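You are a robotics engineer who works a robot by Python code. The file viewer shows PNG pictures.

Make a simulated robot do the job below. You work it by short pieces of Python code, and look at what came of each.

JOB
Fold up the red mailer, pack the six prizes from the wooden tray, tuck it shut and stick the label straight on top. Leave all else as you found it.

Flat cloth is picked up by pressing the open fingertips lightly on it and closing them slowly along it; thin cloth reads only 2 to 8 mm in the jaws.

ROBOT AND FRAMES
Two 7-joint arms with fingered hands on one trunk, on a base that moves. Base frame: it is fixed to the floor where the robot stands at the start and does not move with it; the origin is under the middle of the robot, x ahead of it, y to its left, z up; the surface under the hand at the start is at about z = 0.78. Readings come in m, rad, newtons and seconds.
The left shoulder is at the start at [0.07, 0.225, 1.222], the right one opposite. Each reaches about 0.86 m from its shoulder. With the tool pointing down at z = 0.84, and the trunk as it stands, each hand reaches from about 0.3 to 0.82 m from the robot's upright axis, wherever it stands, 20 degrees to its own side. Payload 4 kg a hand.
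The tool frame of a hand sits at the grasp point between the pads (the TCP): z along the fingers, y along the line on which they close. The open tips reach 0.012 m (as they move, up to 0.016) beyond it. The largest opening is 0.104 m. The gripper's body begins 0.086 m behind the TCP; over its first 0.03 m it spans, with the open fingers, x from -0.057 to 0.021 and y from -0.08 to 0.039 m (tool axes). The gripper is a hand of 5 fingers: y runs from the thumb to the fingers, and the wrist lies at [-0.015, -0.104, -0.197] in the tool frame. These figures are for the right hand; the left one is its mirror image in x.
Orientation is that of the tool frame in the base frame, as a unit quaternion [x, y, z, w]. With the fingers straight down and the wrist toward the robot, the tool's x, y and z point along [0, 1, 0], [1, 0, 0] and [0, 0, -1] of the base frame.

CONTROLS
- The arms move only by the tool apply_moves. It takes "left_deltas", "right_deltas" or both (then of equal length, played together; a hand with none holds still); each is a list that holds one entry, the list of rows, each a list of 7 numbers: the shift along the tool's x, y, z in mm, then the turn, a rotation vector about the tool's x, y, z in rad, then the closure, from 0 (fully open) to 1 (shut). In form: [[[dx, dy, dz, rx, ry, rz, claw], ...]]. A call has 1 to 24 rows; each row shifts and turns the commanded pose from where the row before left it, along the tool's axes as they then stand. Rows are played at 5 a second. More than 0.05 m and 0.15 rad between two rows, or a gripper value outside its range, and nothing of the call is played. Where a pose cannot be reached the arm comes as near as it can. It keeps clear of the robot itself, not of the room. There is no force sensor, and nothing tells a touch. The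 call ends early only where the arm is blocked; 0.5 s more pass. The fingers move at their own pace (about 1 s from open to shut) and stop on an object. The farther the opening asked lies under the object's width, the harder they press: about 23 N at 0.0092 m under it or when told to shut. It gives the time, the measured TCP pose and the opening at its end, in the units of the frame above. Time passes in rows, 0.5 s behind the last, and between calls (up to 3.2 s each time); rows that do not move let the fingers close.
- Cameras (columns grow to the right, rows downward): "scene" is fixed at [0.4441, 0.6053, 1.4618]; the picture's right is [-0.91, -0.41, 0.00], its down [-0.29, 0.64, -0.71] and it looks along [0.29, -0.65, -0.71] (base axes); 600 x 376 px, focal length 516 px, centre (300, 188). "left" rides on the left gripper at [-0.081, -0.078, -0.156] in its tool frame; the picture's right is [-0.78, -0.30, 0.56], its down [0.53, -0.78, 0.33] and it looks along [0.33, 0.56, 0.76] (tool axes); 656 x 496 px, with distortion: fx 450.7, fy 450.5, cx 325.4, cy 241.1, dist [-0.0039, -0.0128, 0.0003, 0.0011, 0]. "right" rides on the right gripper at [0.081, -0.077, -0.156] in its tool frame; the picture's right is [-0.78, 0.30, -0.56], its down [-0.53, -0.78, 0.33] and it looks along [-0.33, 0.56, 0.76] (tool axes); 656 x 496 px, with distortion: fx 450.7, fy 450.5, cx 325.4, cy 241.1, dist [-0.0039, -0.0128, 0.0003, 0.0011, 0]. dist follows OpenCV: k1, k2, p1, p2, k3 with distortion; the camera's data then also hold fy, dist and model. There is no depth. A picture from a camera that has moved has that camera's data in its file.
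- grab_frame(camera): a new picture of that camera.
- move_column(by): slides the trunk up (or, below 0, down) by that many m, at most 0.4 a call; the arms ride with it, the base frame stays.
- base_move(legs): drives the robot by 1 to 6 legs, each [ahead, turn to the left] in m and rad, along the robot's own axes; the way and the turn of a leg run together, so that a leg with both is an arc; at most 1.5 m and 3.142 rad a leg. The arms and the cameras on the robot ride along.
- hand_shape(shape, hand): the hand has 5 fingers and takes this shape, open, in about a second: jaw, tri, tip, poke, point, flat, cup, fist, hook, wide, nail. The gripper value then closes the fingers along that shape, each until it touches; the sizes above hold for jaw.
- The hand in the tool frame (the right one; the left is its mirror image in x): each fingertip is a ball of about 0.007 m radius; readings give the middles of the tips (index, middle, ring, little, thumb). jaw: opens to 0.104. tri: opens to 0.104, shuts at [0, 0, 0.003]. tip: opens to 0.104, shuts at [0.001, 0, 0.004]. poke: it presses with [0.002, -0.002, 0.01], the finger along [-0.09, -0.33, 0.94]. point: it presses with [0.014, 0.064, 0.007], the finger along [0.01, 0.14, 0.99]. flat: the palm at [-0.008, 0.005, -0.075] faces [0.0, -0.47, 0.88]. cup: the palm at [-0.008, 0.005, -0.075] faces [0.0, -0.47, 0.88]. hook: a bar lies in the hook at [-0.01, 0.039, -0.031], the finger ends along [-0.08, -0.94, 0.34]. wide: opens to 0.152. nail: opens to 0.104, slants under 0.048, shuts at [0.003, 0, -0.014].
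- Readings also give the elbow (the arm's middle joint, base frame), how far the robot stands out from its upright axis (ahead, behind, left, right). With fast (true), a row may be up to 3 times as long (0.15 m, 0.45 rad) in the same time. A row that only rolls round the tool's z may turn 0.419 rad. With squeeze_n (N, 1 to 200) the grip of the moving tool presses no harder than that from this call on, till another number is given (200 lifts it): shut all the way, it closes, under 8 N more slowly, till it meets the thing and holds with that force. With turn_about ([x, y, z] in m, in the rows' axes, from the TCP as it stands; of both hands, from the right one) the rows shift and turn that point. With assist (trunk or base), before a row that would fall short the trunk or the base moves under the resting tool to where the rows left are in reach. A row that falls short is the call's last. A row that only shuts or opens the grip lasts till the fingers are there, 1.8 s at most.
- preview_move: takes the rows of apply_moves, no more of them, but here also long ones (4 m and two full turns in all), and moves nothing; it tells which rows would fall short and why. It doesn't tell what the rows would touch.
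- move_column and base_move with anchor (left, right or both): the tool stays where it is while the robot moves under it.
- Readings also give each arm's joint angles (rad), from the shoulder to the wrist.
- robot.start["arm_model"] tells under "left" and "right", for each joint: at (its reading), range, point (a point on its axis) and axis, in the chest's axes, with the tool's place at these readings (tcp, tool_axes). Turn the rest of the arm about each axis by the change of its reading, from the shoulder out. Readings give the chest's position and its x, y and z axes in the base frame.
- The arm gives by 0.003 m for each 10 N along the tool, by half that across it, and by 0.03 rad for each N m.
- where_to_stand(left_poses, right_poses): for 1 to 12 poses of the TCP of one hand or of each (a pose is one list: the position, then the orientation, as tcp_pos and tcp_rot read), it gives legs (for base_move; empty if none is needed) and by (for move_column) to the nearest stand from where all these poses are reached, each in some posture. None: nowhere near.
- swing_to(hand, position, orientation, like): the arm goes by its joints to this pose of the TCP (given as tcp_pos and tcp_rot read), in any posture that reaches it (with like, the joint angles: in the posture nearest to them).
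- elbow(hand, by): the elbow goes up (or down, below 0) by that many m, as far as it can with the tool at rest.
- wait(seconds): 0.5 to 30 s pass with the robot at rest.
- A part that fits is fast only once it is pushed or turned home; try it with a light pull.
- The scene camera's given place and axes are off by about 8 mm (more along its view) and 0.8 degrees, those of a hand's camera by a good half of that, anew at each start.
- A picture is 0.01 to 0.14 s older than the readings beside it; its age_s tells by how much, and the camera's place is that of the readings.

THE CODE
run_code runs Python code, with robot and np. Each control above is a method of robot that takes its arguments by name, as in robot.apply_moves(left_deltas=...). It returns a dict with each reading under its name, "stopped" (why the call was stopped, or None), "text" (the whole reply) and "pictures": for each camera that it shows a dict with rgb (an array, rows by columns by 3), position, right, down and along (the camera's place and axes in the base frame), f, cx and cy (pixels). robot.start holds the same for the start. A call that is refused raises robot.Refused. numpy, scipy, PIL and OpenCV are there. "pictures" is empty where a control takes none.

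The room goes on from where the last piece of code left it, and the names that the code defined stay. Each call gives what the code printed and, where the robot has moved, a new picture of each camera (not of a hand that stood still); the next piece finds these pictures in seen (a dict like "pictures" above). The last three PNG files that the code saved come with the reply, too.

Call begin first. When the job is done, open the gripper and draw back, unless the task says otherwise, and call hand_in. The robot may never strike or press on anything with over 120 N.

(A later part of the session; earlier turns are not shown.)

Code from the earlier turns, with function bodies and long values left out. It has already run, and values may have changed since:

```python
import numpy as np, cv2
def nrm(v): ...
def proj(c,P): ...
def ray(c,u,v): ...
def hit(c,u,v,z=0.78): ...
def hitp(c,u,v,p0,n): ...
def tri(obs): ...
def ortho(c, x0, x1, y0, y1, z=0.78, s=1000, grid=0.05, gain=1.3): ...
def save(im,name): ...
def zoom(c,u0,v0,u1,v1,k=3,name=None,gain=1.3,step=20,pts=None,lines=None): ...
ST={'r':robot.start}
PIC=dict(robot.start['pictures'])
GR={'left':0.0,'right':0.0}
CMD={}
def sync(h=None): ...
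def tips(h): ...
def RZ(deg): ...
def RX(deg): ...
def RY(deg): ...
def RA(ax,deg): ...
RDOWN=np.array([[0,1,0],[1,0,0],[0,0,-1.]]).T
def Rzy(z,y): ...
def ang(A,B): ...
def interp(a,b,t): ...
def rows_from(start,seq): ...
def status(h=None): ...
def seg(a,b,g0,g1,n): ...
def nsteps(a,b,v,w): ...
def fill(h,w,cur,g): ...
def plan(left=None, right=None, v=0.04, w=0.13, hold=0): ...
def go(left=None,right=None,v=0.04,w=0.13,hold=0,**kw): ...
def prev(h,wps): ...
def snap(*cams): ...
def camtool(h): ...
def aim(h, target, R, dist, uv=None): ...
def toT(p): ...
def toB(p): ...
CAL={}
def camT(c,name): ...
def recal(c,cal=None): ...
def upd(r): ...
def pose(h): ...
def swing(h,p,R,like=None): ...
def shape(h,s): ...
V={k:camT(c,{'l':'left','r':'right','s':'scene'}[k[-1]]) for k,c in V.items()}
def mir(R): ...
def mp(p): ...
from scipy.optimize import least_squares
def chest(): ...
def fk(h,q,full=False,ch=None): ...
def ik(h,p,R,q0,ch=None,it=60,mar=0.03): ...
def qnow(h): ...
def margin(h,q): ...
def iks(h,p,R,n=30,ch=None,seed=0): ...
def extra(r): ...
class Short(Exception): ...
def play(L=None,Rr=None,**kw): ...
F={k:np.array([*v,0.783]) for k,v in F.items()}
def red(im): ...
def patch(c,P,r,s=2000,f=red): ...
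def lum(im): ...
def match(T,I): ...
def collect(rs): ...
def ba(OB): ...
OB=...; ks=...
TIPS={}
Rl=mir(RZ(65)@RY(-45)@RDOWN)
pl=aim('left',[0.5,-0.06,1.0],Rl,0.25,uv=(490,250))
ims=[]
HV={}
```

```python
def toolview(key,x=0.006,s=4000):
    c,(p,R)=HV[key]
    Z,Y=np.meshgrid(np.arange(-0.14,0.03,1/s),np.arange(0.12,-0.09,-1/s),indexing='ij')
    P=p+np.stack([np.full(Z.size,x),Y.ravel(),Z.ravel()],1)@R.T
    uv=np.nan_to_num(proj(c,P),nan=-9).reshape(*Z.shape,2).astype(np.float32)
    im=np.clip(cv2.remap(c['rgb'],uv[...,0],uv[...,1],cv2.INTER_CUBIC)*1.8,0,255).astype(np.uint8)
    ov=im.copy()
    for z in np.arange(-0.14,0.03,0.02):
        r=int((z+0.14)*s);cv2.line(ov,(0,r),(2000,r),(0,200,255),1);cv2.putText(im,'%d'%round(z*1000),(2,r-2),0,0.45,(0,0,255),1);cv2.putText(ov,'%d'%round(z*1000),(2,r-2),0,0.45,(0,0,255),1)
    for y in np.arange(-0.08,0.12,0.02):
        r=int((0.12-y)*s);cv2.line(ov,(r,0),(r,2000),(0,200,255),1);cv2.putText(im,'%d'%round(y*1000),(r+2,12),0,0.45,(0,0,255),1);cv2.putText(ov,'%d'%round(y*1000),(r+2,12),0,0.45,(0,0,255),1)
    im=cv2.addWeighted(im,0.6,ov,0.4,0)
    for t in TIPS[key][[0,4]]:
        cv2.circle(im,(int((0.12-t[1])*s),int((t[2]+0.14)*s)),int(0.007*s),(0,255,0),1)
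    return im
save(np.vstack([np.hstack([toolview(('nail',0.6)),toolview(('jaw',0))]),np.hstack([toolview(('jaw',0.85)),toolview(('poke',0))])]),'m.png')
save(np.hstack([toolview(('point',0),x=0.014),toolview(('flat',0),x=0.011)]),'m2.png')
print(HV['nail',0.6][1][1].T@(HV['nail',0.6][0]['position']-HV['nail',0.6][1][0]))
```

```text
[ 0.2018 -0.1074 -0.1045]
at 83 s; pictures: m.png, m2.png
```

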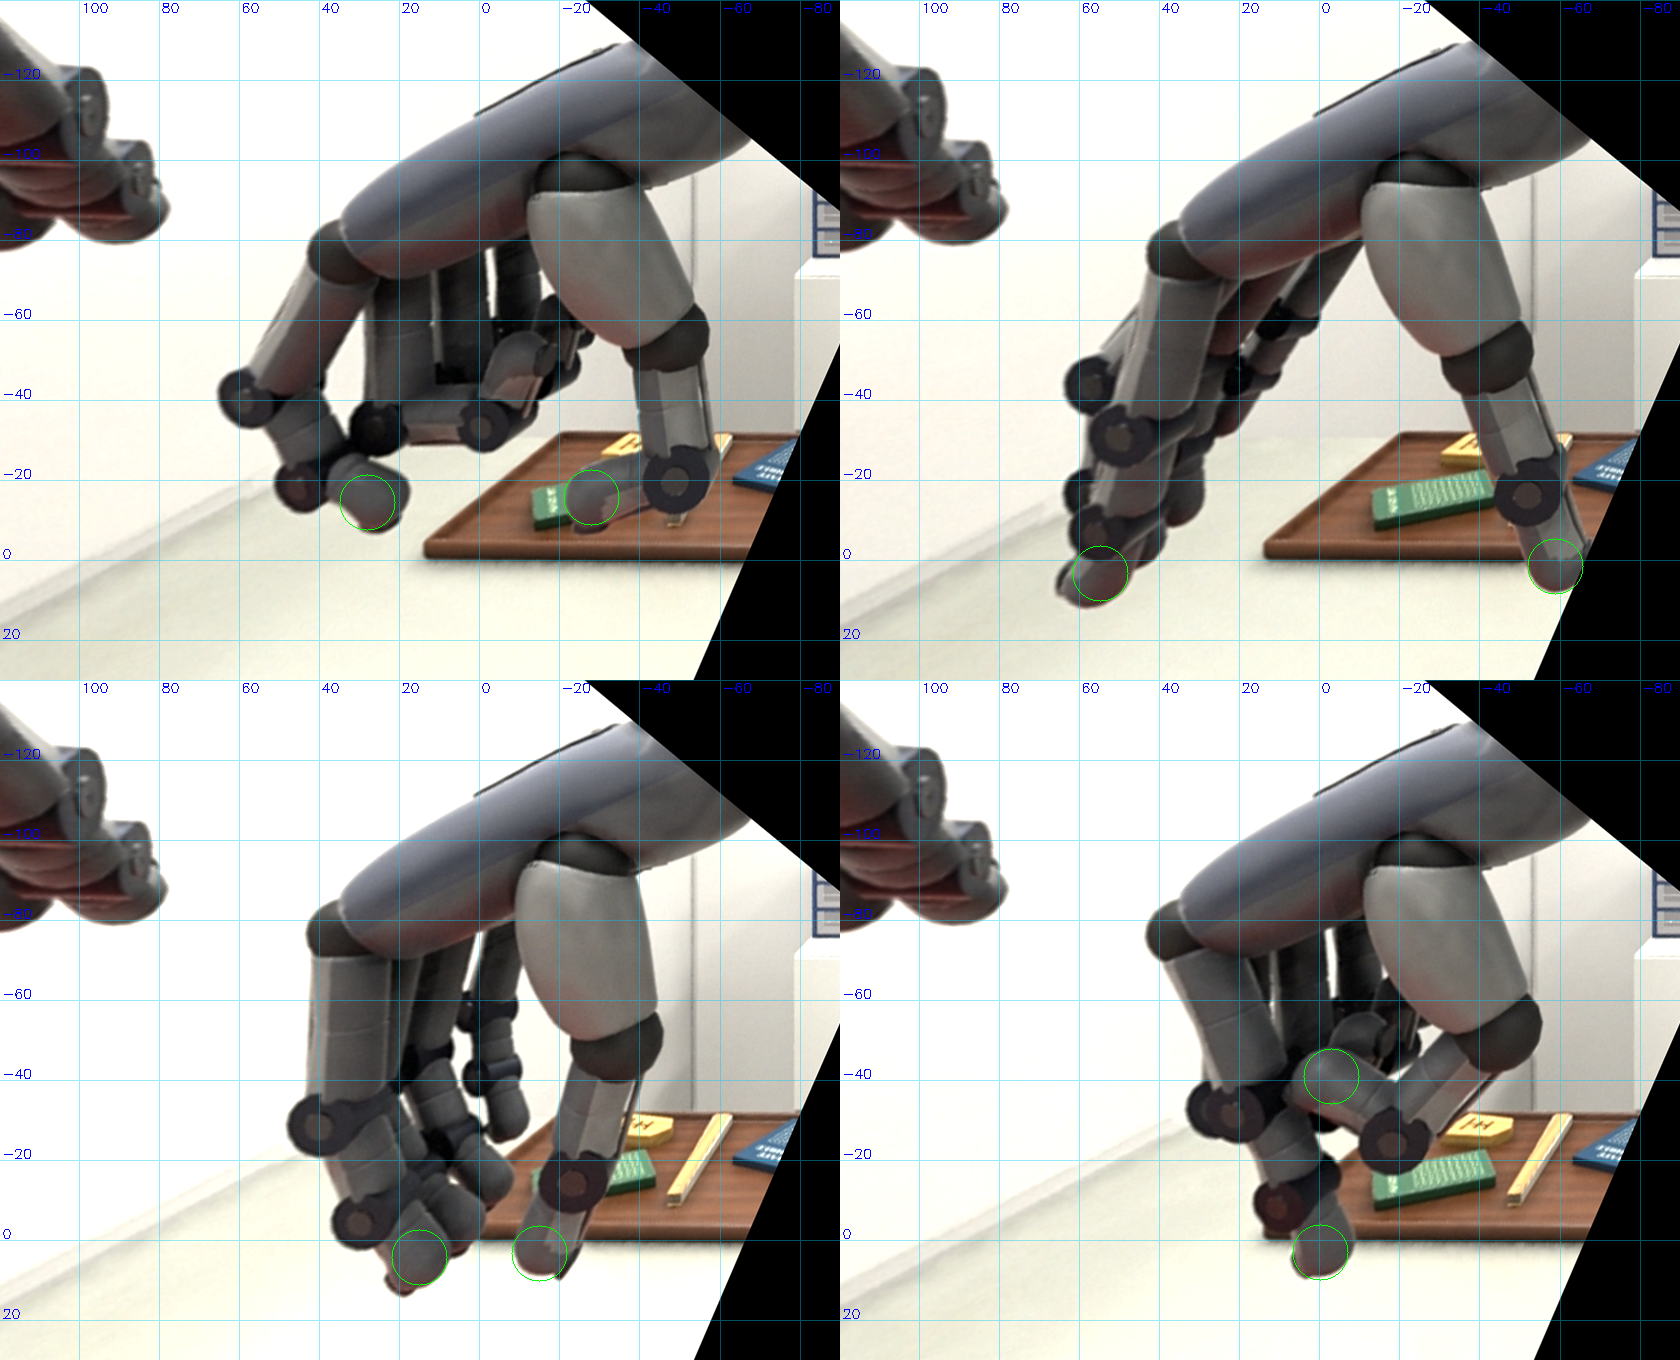

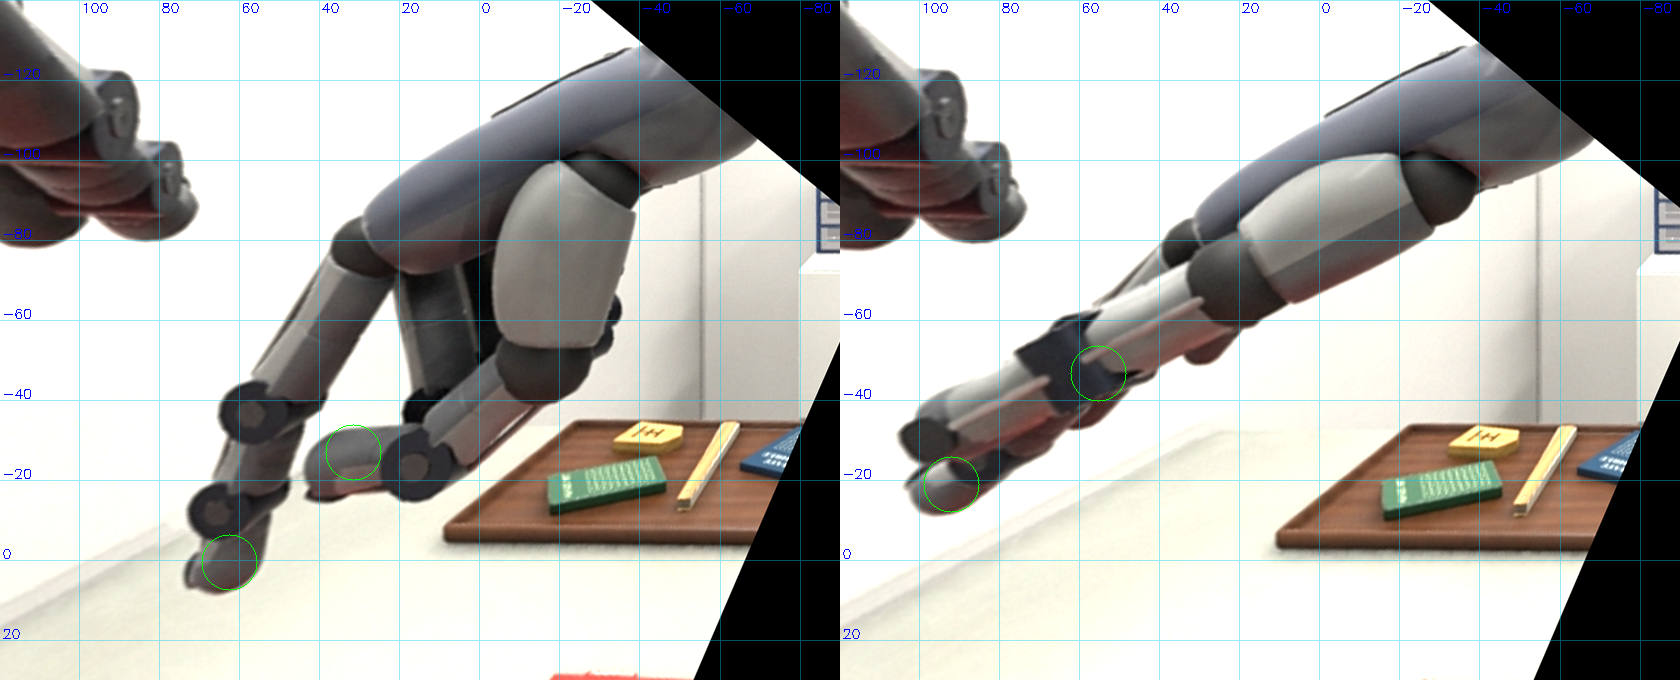

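```python
def inframe(c,o,deg):
    c=dict(c);R=RZ(deg).T
    c['position']=R@(c['position']-o)
    for k in('right','down','along'):c[k]=R@c[k]
    return c
V={k:recal(c) for k,c in V.items()}
o=np.array([0.536,0.012,0])
save(ortho(inframe(V['c_r'],o,-3.5),-0.18,0.42,-0.32,0.32,z=0.781,s=2000,grid=0.02),'o1.png')
save(ortho(inframe(V['f_l'],o,-3.5),-0.18,0.34,0.06,0.32,z=0.7805,s=2500,grid=0.02),'o2.png')
save(ortho(inframe(V['f_r'],o,-3.5),-0.18,0.34,-0.32,-0.06,z=0.781,s=2500,grid=0.02),'o3.png')
```

```text
at 83 s; pictures: o1.png, o2.png, o3.png
```

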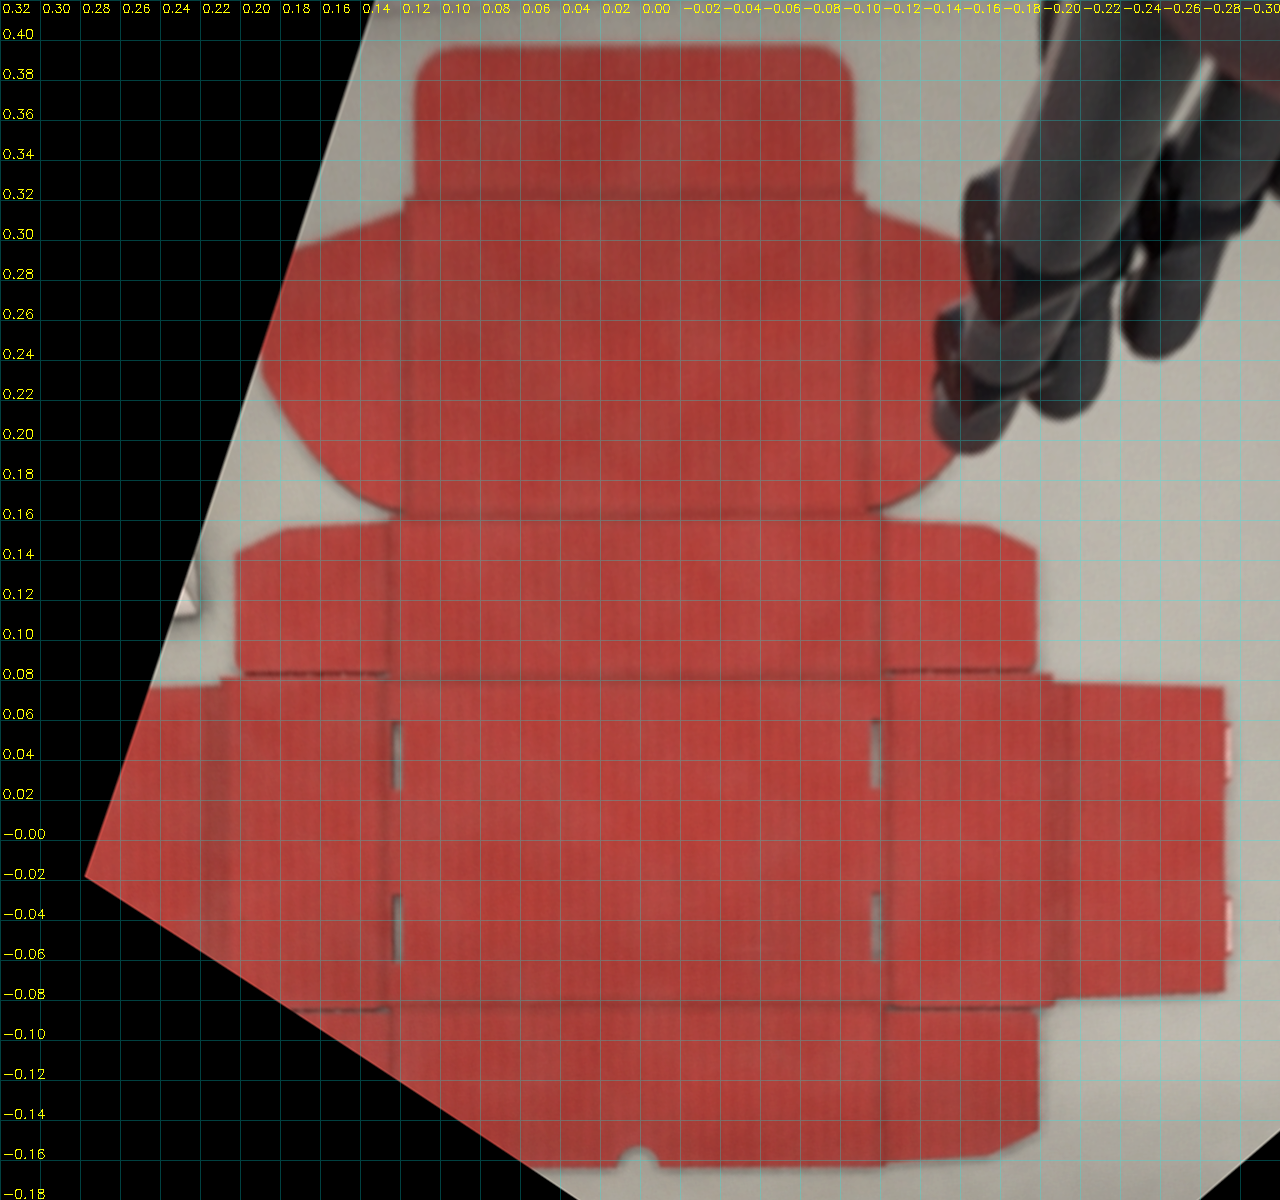

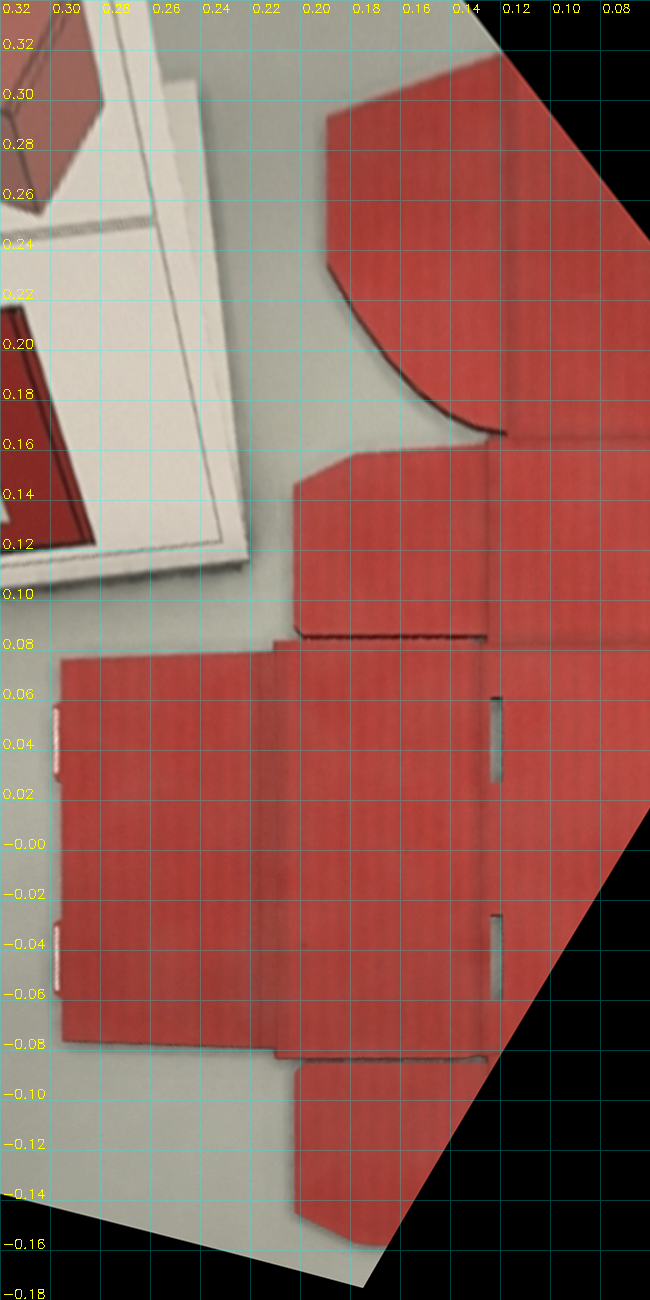

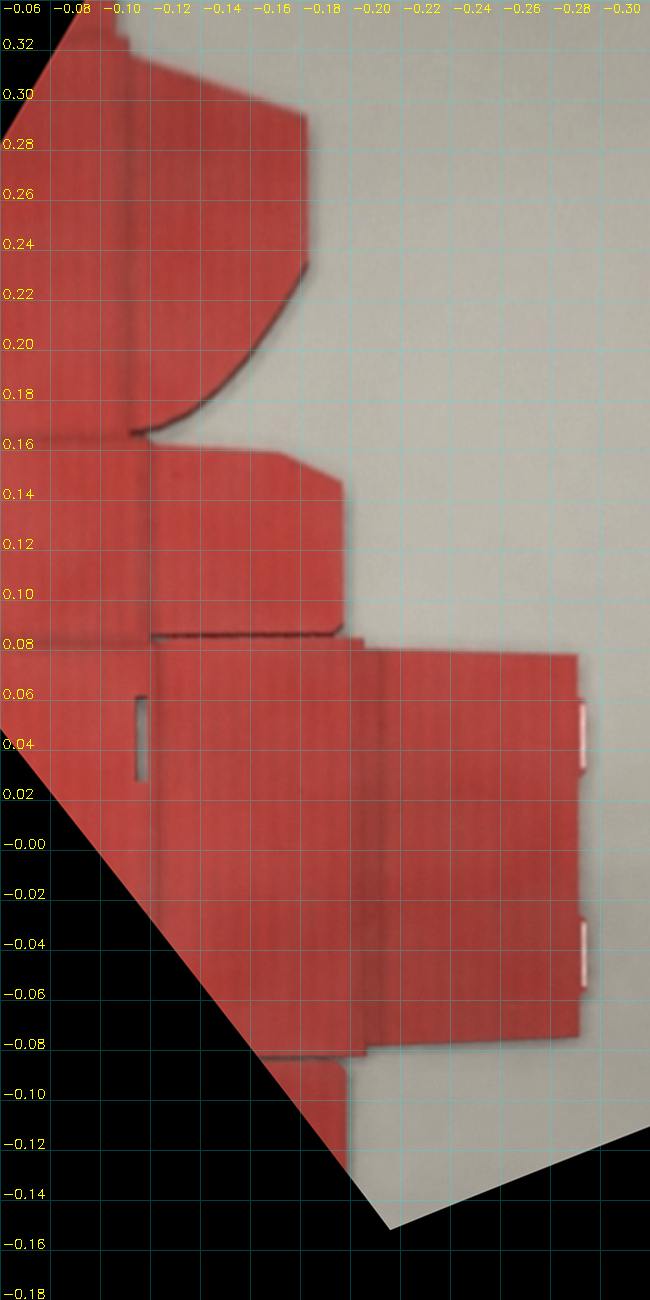

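```python
lib7 = r'''
def _m(poly,su=1,sv=1): return [(su*u,sv*v) for u,v in poly]
PAN={}
def addp(n,par,h,d,poly): PAN[n]=dict(par=par,h=np.array([*h,0.])/1000,d=np.array([*d,0.]),poly=np.array([[u,v,0.] for u,v in poly])/1000)
addp('base',None,(0,0),(1,0),[(-82,-125.5),(82,-125.5),(82,125.5),(-82,125.5)])
addp('F','base',(-82,0),(-1,0),[(-82,-123),(-163,-123),(-163,-10),(-156,-7),(-153,0),(-156,7),(-163,10),(-163,123),(-82,123)])
addp('B','base',(82,0),(1,0),[(82,-122.5),(164,-122.5),(164,122.5),(82,122.5)])
addp('lid','B',(164,0),(1,0),[(164,-114.5),(325,-114.5),(325,114.5),(164,114.5)])
addp('tuck','lid',(325,0),(1,0),[(325,-110),(378,-110),(393,-104),(400,-88),(400,88),(393,104),(378,110),(325,110)])
EAR=[(85,122.5),(85,196),(89,200),(146,200),(158,175),(161,122.5)]
for s,n in((1,'L'),(-1,'R')):
    addp('eF'+n,'F',(0,s*122.5),(0,s),_m(EAR,-1,s))
    addp('eB'+n,'B',(0,s*122.5),(0,s),_m(EAR,1,s))
    addp('S'+n,'base',(0,s*125.5),(0,s),_m([(-83.5,125.5),(-83.5,208),(83.5,208),(83.5,125.5)],1,s))
    addp('r'+n,'S'+n,(0,s*208),(0,s),_m([(-79,208),(-79,215),(79,215),(79,208)],1,s))
    addp('I'+n,'r'+n,(0,s*215),(0,s),_m([(-79,215),(-76,293),(-59,293),(-57,296),(-30,296),(-28,293),(28,293),(30,296),(57,296),(59,293),(76,293),(79,215)],1,s))
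    addp('w'+n,'lid',(0,s*114.5),(0,s),_m([(166,114.5),(169,128),(178,143),(198,162),(234,186),(293,186),(317,114.5)],1,s))
BOX=dict(x=0.536,y=0.0137,z=0.781,yaw=-3.5,pitch=0.,roll=0.,**{k:0. for k in PAN if k!='base'})
def frames(B):
    T={'base':(RZ(B['yaw'])@RY(B['pitch'])@RX(B['roll']),np.array([B['x'],B['y'],B['z']]))}
    for n,p in PAN.items():
        if n=='base':continue
        R,t=T[p['par']];Ri=RA(np.cross(p['d'],[0,0,1]),B[n])
        T[n]=(R@Ri,R@(p['h']-Ri@p['h'])+t)
    return T
def polys(B):
    T=frames(B);return {n:PAN[n]['poly']@T[n][0].T+T[n][1] for n in PAN}
def bp(n,u,v,w=0,B=None,**kw):
    R,t=frames({**(B or BOX),**kw})[n];return R@np.array([u,v,w])/1000+t
def bw(u,v,w=0): return bp('base',u,v,w)
def tob(P):
    R,t=frames(BOX)['base'];return (np.array(P)-t)@R*1000
def blines(B=None): return [np.vstack([p,p[:1]]) for p in polys(B or BOX).values()]
def show(cam,name=None,B=None,k=2,box=None,gain=1.3,pts=None,model=True):
    c=PIC[cam] if isinstance(cam,str) else cam;H,W=c['rgb'].shape[:2]
    return zoom(c,*(box or (0,0,W,H)),k,name or 'v_%s.png'%c['name'],gain=gain,step=40 if k<3 else 20,lines=blines(B) if model else None,pts=pts)
# hand model (right hand, tool frame)
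MCP=np.array([[8,33,-77],[-10,36,-79],[-27,31,-81],[-42,22,-86]])/1000
FL=np.array([[42,25,16],[45,27,17],[42,25,16],[34,20,15]])/1000
def finger(m,t,L):
    d=t-m;D=np.linalg.norm(d);best=None
    for a in np.linspace(0,1.9,39):
        e=np.array([L[0]+L[1]*np.cos(a)+L[2]*np.cos(1.65*a),L[1]*np.sin(a)+L[2]*np.sin(1.65*a)])
        if best is None or abs(np.linalg.norm(e)-D)<best[0]: best=(abs(np.linalg.norm(e)-D),a,e)
    _,a,e=best;f=d/D;n=nrm(np.cross([1,0,0],f));ph=np.arctan2(e[1],e[0])
    dr=lambda x:f*np.cos(x-ph)+n*np.sin(x-ph)
    p1=m+L[0]*dr(0);p2=p1+L[1]*dr(a);return [m,p1,p2,t]
def tipsfor(s,g):
    ks=sorted(k[1] for k in TIPS if k[0]==s)
    A=np.array([TIPS[s,k] for k in ks]);return np.array([[np.interp(g,ks,A[:,i,j]) for j in range(3)] for i in range(5)])
_HC={}
def handcaps(s,g):
    key=(s,round(g,2))
    if key in _HC: return _HC[key]
    T=tipsfor(s,g);C=[]
    for i in range(4):
        J=finger(MCP[i],T[i],FL[i])
        for a,b,r in zip(J[:-1],J[1:],(0.009,0.008,0.007)):C.append((a,b,r,'f%d'%i))
        C.append((MCP[i]+[0,-0.006,-0.004],np.array([MCP[i][0]*0.6-0.006,-0.04,-0.115]),0.014,'palm'))
    b0=np.array([0.004,-0.025,-0.095]);t=T[4]
    if s=='nail' and g>0.5: m=np.array([0.003,t[1]*0.4-0.035,-0.054]);ip=t+[0,-0.02,-0.005]
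    elif s=='poke': m=np.array([0.004,-0.044,-0.052]);ip=np.array([0.005,-0.018,-0.026])
    elif s in('point','fist'): m=np.array([0.012,-0.016,-0.05]);ip=t+[0,-0.017,0.0]
    elif s in('flat','hook'): m=b0+(t-b0)*0.48;ip=b0+(t-b0)*0.8
    else: m=np.array([0.003,-0.034+(t[1]+0.015)*0.2,-0.051]);ip=m+(t-m)*0.65
    C+=[(b0,m,0.014,'th'),(m,ip,0.009,'th'),(ip,t,0.0075,'th')]
    C+=[(np.array([-0.015,-0.055,-0.13]),np.array([-0.015,-0.104,-0.197]),0.042,'wrist'),(np.array([0.086,-0.085,-0.168]),np.array([0.087,-0.087,-0.171]),0.03,'cam'),(np.array([0.087,-0.087,-0.171]),np.array([0.02,-0.085,-0.17]),0.01,'cam')]
    P=[];Rr=[];N=[]
    for a,b,r,n in C:
        k=max(2,int(np.linalg.norm(b-a)/(r*0.6))+1)
        for x in np.linspace(0,1,k):P.append(a+(b-a)*x);Rr.append(r);N.append(n)
    _HC[key]=(np.array(P),np.array(Rr),np.array(N));return _HC[key]
def spheres(h,p,R,s,g,q=None):
    P,r,N=handcaps(s,g);P=P*([1,1,1] if h=='right' else [-1,1,1]);P=p+P@R.T
    if q is not None:
        pts=fk(h,q,True)[2];e,w,sh=pts[3],pts[5],pts[1]
        A=np.array([w+(e-w)*x for x in np.linspace(0,1,10)]+[e+(sh-e)*x for x in np.linspace(0,1,10)])
        P=np.vstack([P,A]);r=np.r_[r,[0.052]*10,[0.06]*10];N=np.r_[N,['fore']*10,['upper']*10]
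    return P,r,N
def pdist(P,n,T):
    R,t=T[n];L=(P-t)@R;poly=(PAN[n]['poly'][:,:2]).astype(float)
    a=poly;b=np.roll(poly,-1,0);ab=b-a;X=L[:,None,:2]
    tt=np.clip(((X-a)*ab).sum(-1)/(ab*ab).sum(-1),0,1);d=np.linalg.norm(X-(a+tt[...,None]*ab),axis=-1).min(1)
    x,y=L[:,0:1],L[:,1:2]
    with np.errstate(all='ignore'): ins=(((a[:,1]>y)!=(b[:,1]>y))&(x<ab[:,0]*(y-a[:,1])/ab[:,1]+a[:,0])).sum(1)%2==1
    d[ins]=0;return np.hypot(d,L[:,2])
def clear(S,B=None,thr=0.006):
    P,r,N=S;T=frames(B or BOX);out=[]
    for n in PAN:
        d=pdist(P,n,T)-r-0.001
        for nm in set(N[d<thr]): out.append((n,str(nm),round(1000*d[N==nm].min())))
    d=P[:,2]-r-ZT;d[P[:,0]+r<0.322]=1
    for nm in set(N[d<thr]): out.append(('table',str(nm),round(1000*d[N==nm].min())))
    return sorted(out,key=lambda x:x[2])
def hh(S1,S2):
    D=np.linalg.norm(S1[0][:,None]-S2[0][None],axis=-1)-S1[1][:,None]-S2[1][None];i,j=np.unravel_index(D.argmin(),D.shape);return round(D[i,j]*1000),str(S1[2][i]),str(S2[2][j])
ZT=0.78
def draw(Ss,B=None,name='plan.png',views=((0,90),(0,5),(90,5),(35,30)),c0=None,sc=1100):
    ims=[];c0=np.array(c0 if c0 is not None else [BOX['x'],BOX['y'],0.88])
    for az,el in views:
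        f=np.array([np.cos(np.radians(el))*np.cos(np.radians(az)),np.cos(np.radians(el))*np.sin(np.radians(az)),-np.sin(np.radians(el))]);rt=np.array([np.sin(np.radians(az)),-np.cos(np.radians(az)),0]);dn=np.cross(f,rt)
        im=np.full((560,760,3),235,np.uint8);Q=lambda P:np.round(np.stack([380+sc*(P-c0)@rt,280+sc*(P-c0)@dn],-1)).astype(np.int32)
        cv2.polylines(im,[Q(np.array([[0.322,-0.6,ZT],[0.322,0.6,ZT],[0.97,0.6,ZT],[0.97,-0.6,ZT]]))],True,(120,120,120))
        it=[((p.mean(0)-c0)@f,'p',p) for p in polys(B or BOX).values()]
        for k,S in enumerate(Ss): it+=[((p-c0)@f,'s',(p,r,k,n)) for p,r,n in zip(*S)]
        for d,t,x in sorted(it,key=lambda x:-x[0]):
            if t=='p':
                ov=im.copy();cv2.fillPoly(ov,[Q(x)],(220,90,90));im=cv2.addWeighted(im,0.5,ov,0.5,0);cv2.polylines(im,[Q(x)],True,(120,0,0))
            else:
                col=[(90,120,200),(90,170,110),(200,170,80),(170,90,190)][x[2]%4]
                if x[3]=='th':col=tuple(min(255,c+50) for c in col)
                cv2.circle(im,tuple(Q(x[0]).tolist()),int(x[1]*sc),col,-1);cv2.circle(im,tuple(Q(x[0]).tolist()),int(x[1]*sc),(50,50,50),1)
        ims.append(im)
    save(np.vstack([np.hstack(ims[i:i+2]) for i in range(0,len(ims),2)]),name)
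SH={'left':'jaw','right':'fist'}
def shape(h,s):
    r=upd(robot.hand_shape(shape=s,hand=h));GR[h]=0.0;SH[h]=s;return r
def at(h,P,R,loc):
    # TCP position that puts the tool point loc (mm, right-hand convention) at P
    l=np.array(loc,float)/1000*([1,1,1] if h=='right' else [-1,1,1]);return np.array(P,float)-R@l
def ori(h,yaw,tilt=0,roll=0):
    # yaw: heading of tool y (deg, left positive); tilt>0: fingers swing toward tool y (wrist lower); roll about tool y heading
    return RZ(yaw)@RY(-tilt)@RX(roll)@RDOWN
'''
open('lib7.py','w').write(lib7); exec(lib7)
show(V['f_l'],'a.png');show(V['f_r'],'b.png')
draw([spheres('right',*pose('right'),'nail',0.6,qnow('right')),spheres('left',*pose('left'),'jaw',0,qnow('left'))])
```

```text
at 83 s; pictures: a.png, b.png, plan.png
```

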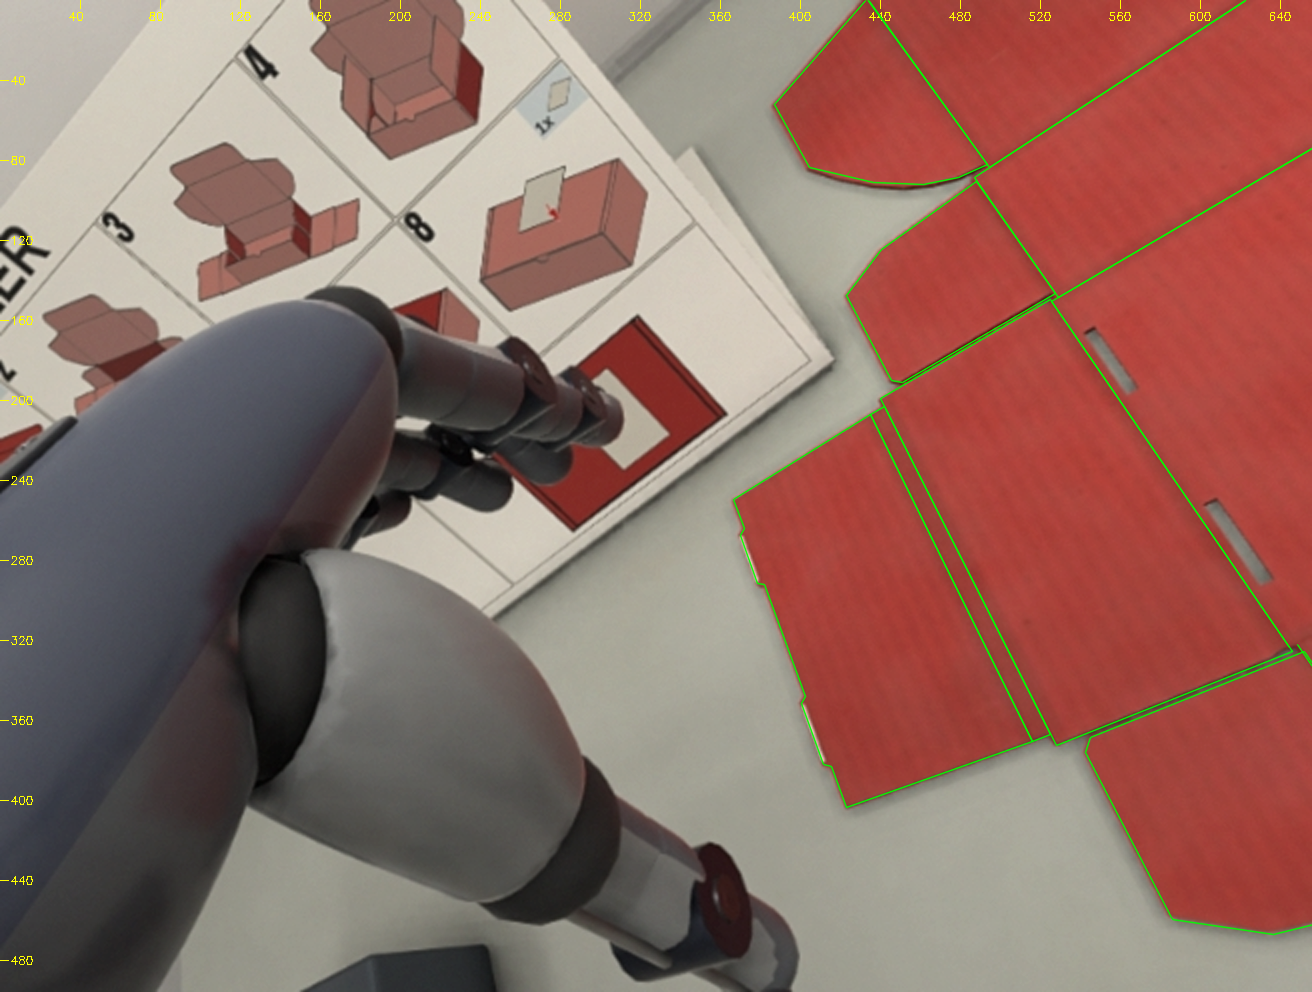

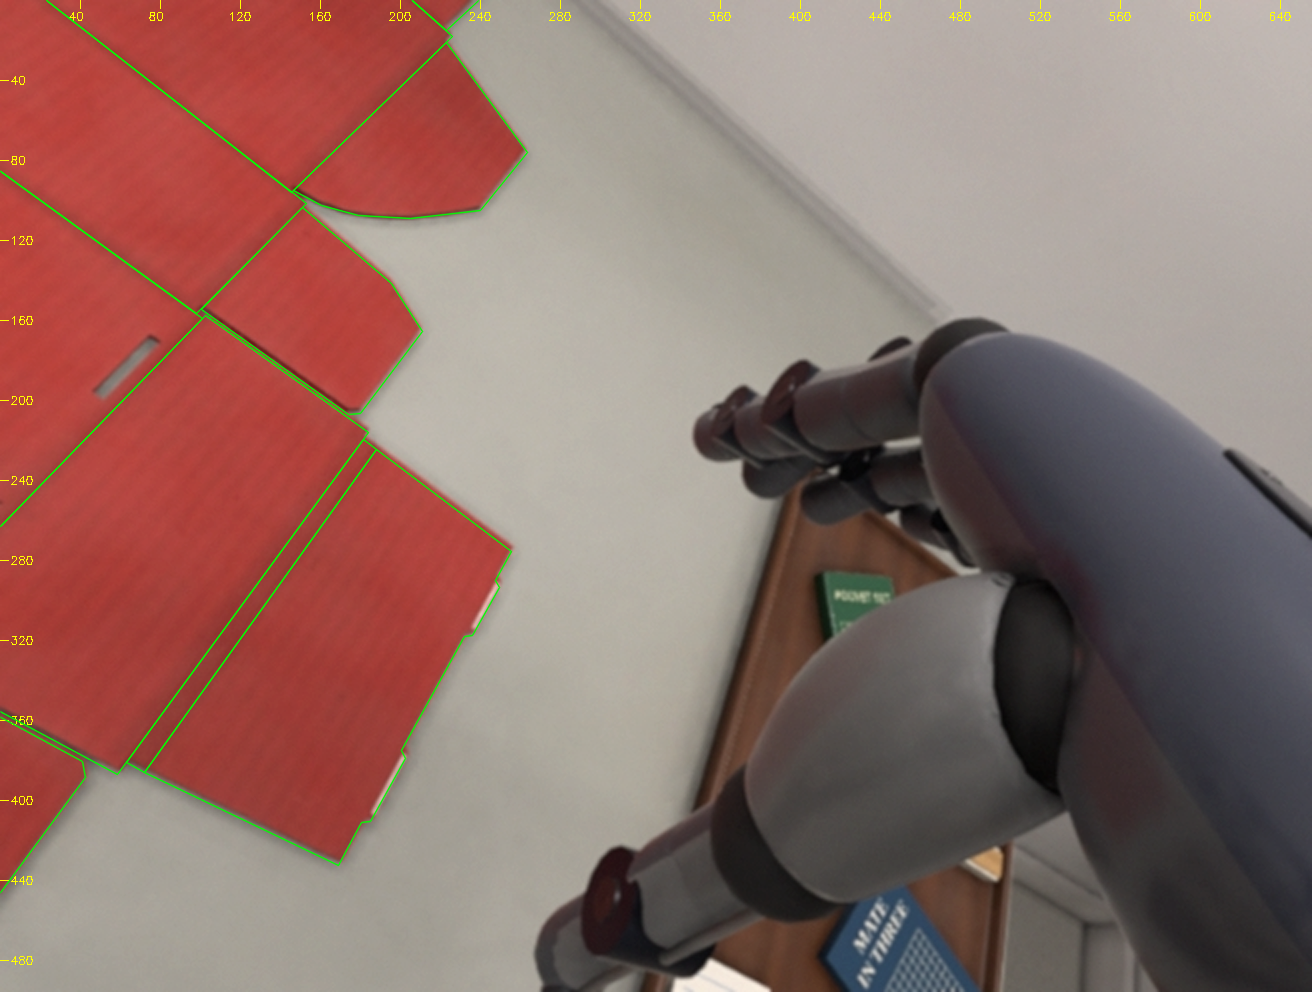

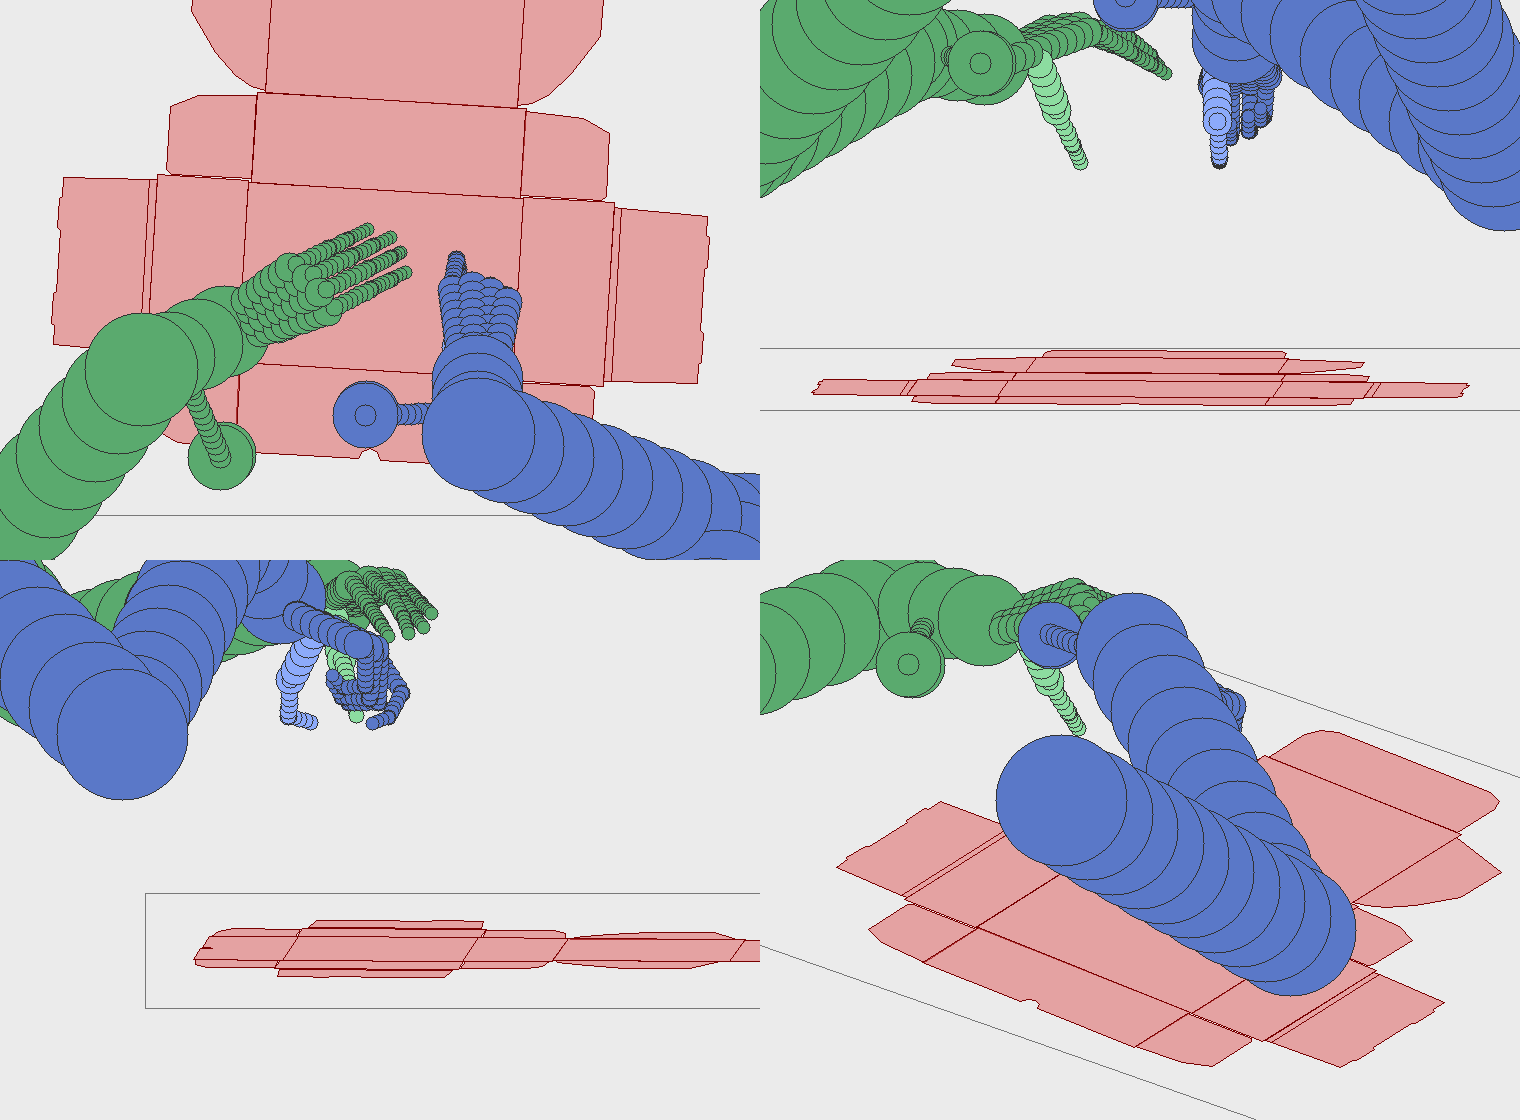

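```python
go(left=[([0.52,0.2,1.03],ori('left',-65,20))]); 
shape('right','nail')
go(right=[([0.46,-0.2,0.95],ori('right',10,10),0.58)],left=[([0.53,0.11,0.88],ori('left',-75,0),0.8)])
Rl=ori('left',-80,0);pl=bw(-20,70,0)
go(left=[(pl+[0,0,0.025],Rl,0.8)],hold=2);status()
for dz in [0.016,0.014,0.012,0.010,0.008,0.006]:
    go(left=[(pl+[0,0,dz],)],hold=2)
    print(dz,np.round((pose('left')[0]-CMD['left'][0])*1000,1),round(ang(pose('left')[1],CMD['left'][1]),4),np.round(tips('left')[:,2]*1000-7,1),np.round(np.array(ST['r']['left_fingertips'])[[0,1,4]]*1000,1).tolist())
```

```text
left p=[0.5196 0.0854 0.803 ] gap=0.0208 q=[ 0.73  0.56 -0.97  1.49  1.32 -1.08 -0.78] err(mm)=[-0.7  0.7 -3. ] ang=0.005
right p=[ 0.4596 -0.2008  0.9485] gap=0.0432 q=[ 0.39  0.93 -0.61  2.38  0.45 -1.33  0.83] err(mm)=[-0.4 -0.8 -1.5] ang=0.002
0.016 [-0.6 -1.  -2.4] 0.0045 [783.1 783.  787.5 800.  784.6] [[-5.8, 16.8, 4.5], [11.3, 17.7, 4.5], [0.4, -19.0, 3.0]]
0.014 [-0.6 -1.  -0.4] 0.0052 [783.1 783.  787.5 800.  784.6] [[-5.8, 16.8, 4.5], [11.3, 17.7, 4.5], [0.4, -19.0, 3.0]]
0.012 [-0.5 -1.1  1.6] 0.0052 [783.1 783.  787.5 800.  784.6] [[-5.8, 16.8, 4.5], [11.3, 17.7, 4.5], [0.4, -19.0, 3.0]]
0.01 [-0.2  1.1  3.7] 0.0038 [784.3 784.3 787.6 800.2 785.6] [[-6.2, 17.3, 3.4], [11.0, 15.4, 3.3], [-0.1, -17.5, 2.1]]
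0.008 [ 0.7 -1.   6. ] 0.0086 [784.  784.  788.1 800.7 784.8] [[-6.4, 15.1, 4.1], [11.5, 17.9, 4.1], [0.8, -15.6, 3.1]]
0.006 [ 1.3 -2.3  7.6] 0.0045 [783.  783.6 787.7 800.4 785.3] [[-5.8, 17.9, 4.7], [11.5, 17.9, 4.1], [-0.7, -17.4, 2.2]]
at 94 s; pictures: scene, right, left
```

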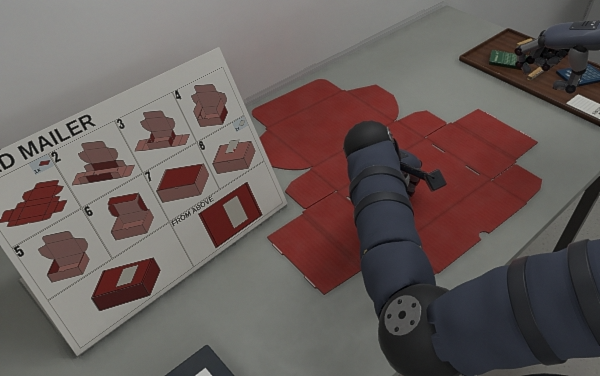

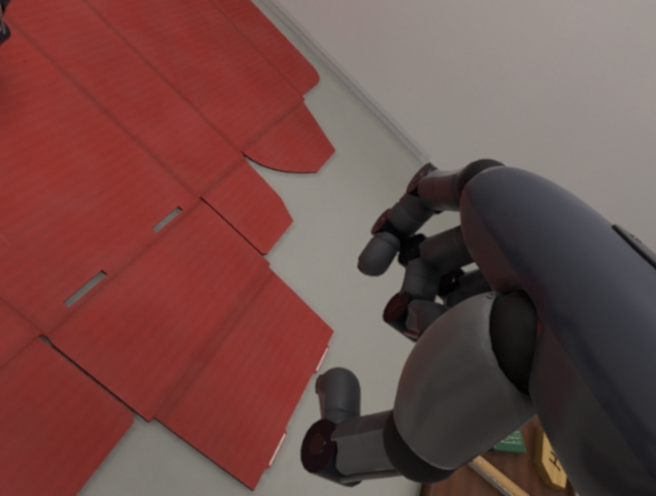

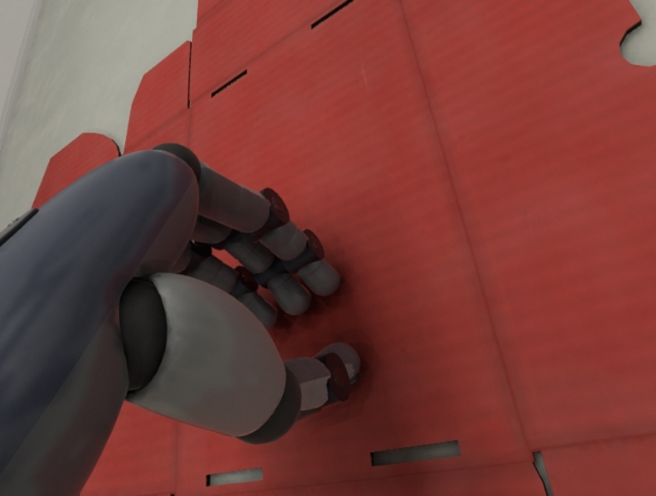

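```python
lib8 = r'''
def trim(h,a=0.4):
    CMD[h]=interp(CMD[h],pose(h),a)
def err(h): return np.round((pose(h)[0]-CMD[h][0])*1000,1)
def ft(h): return np.round(np.array(ST['r'][h+'_fingertips'])*1000,1)
'''
open('lib8.py','w').write(lib8); exec(lib8)
CMD['left']=(CMD['left'][0]+[-0.0005,0,-0.0022],CMD['left'][1])
go(left=[(CMD['left'][0]*[1,1,0]+[0,0,0.7915],)])
Rr=ori('right',-3.5,5);TH=[1,-29,-15.5]
p=at('right',bw(-178,-70,0)*[1,1,0]+[0,0,0.80],Rr,TH)
print(p,hh(spheres('right',p,Rr,'nail',0.58),spheres('left',*CMD['left'],'jaw',0.8,qnow('left'))))
print(prev('right',[(p+[0,0,0.05],Rr),(p,)]))
go(right=[(p+[0,0,0.05],Rr)]);trim('right');go(right=[(p+[0,0,0.02],Rr)]);trim('right');go(right=[(p,Rr)],hold=1);trim('right');status()
for dz in [0.004,0.007,0.009,0.011,0.012]:
    go(right=[(p-[0,0,dz],)],hold=1);print(dz,err('right'),tips('right')[[0,4]].round(4).tolist(),ft('right')[4])
```

```text
[ 0.3842 -0.0481  0.7871] (111, 'cam', 'cam')
every row is in reach
right fingertips at the last pose, as now bent (base frame): [[0.392, -0.132, 0.803], [0.356, -0.125, 0.833], [0.345, -0.137, 0.841], [0.338, -0.147, 0.846], [0.341, -0.106, 0.799]]
left p=[0.5218 0.0847 0.7961] gap=0.0208 q=[ 0.72  0.55 -0.97  1.46  1.32 -1.07 -0.81] err(mm)=[ 2.  -0.1  4.6] ang=0.006
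right p=[ 0.3837 -0.0486  0.7874] gap=0.0432 q=[ 0.21  0.39 -1.1   2.08 -0.32 -1.54  1.17] err(mm)=[-0.3 -0.3  0.2] ang=0.004
0.004 [ 0.5 -0.2 -1.1] [[0.4121, -0.0488, 0.7982], [0.3547, -0.0455, 0.7942]] [  0.9 -28.9 -14.8]
0.007 [-0.5  0.6 -0.7] [[0.411, -0.048, 0.7956], [0.3537, -0.0446, 0.7916]] [  0.9 -28.9 -14.8]
0.009 [-0.1  0.9  0.8] [[0.4115, -0.0477, 0.7951], [0.3541, -0.0444, 0.7911]] [  0.9 -28.9 -14.8]
0.011 [ 0.1 -0.2 -0.2] [[0.4116, -0.0488, 0.7921], [0.3543, -0.0454, 0.7881]] [  0.9 -28.9 -14.8]
0.012 [ 0.4 -0.   0.3] [[0.412, -0.0486, 0.7916], [0.354, -0.046, 0.788]] [  0.2 -29.5 -15.2]
at 102 s; pictures: scene, right
```

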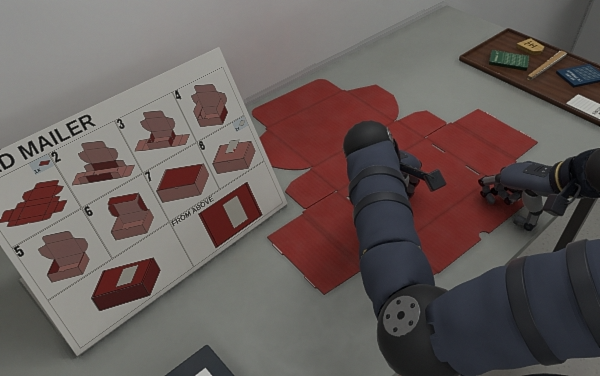

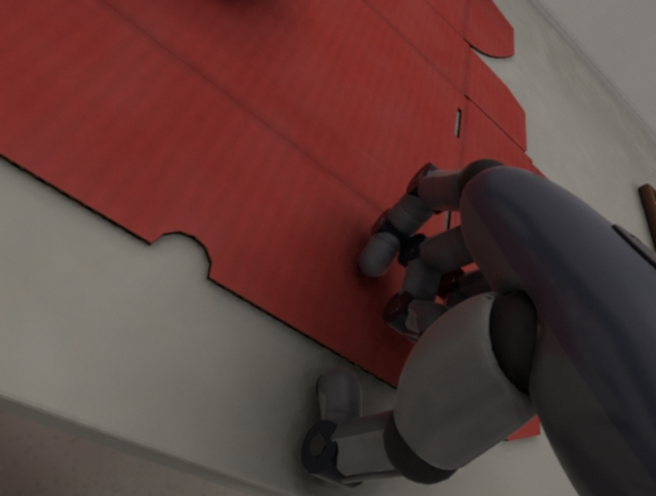

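```python
Rr=ori('right',-3.5,7);ims=[]
for u in [-178,-171,-168,-166,-164]:
    go(right=[(at('right',bw(u,-70,0)*[1,1,0]+[0,0,0.7868],Rr,TH),Rr)],v=0.004,hold=1);print(u,err('right'),tob(tips('right')[4]).round(1),ft('right')[[0,4]].tolist())
    snap('right');ims.append(zoom(PIC['right'],220,290,400,450,3,gain=2,step=0))
save(np.vstack([np.hstack(ims[:3]),np.hstack(ims[2:])]),'m.png')
```

```text
-178 [0.4 1.1 1.7] [-178.1  -70.     7.2] [[1.3, 28.7, -13.7], [0.2, -29.5, -15.2]]
-171 [-1.6  0.4  2.2] [-173.   -69.2    7.5] [[1.3, 28.7, -13.7], [1.7, -29.4, -15.0]]
-168 [-1.1  0.6  1.7] [-169.7  -70.1    7.4] [[1.3, 28.7, -13.7], [0.6, -29.6, -15.4]]
-166 [-1.6  1.9  1.4] [-168.2  -68.8    7.1] [[1.3, 28.7, -13.7], [0.6, -29.6, -15.4]]
-164 [-1.4  1.   2.2] [-166.   -69.8    8. ] [[1.3, 28.7, -13.7], [0.6, -29.6, -15.4]]
at 106 s; pictures: scene, right, m.png
```

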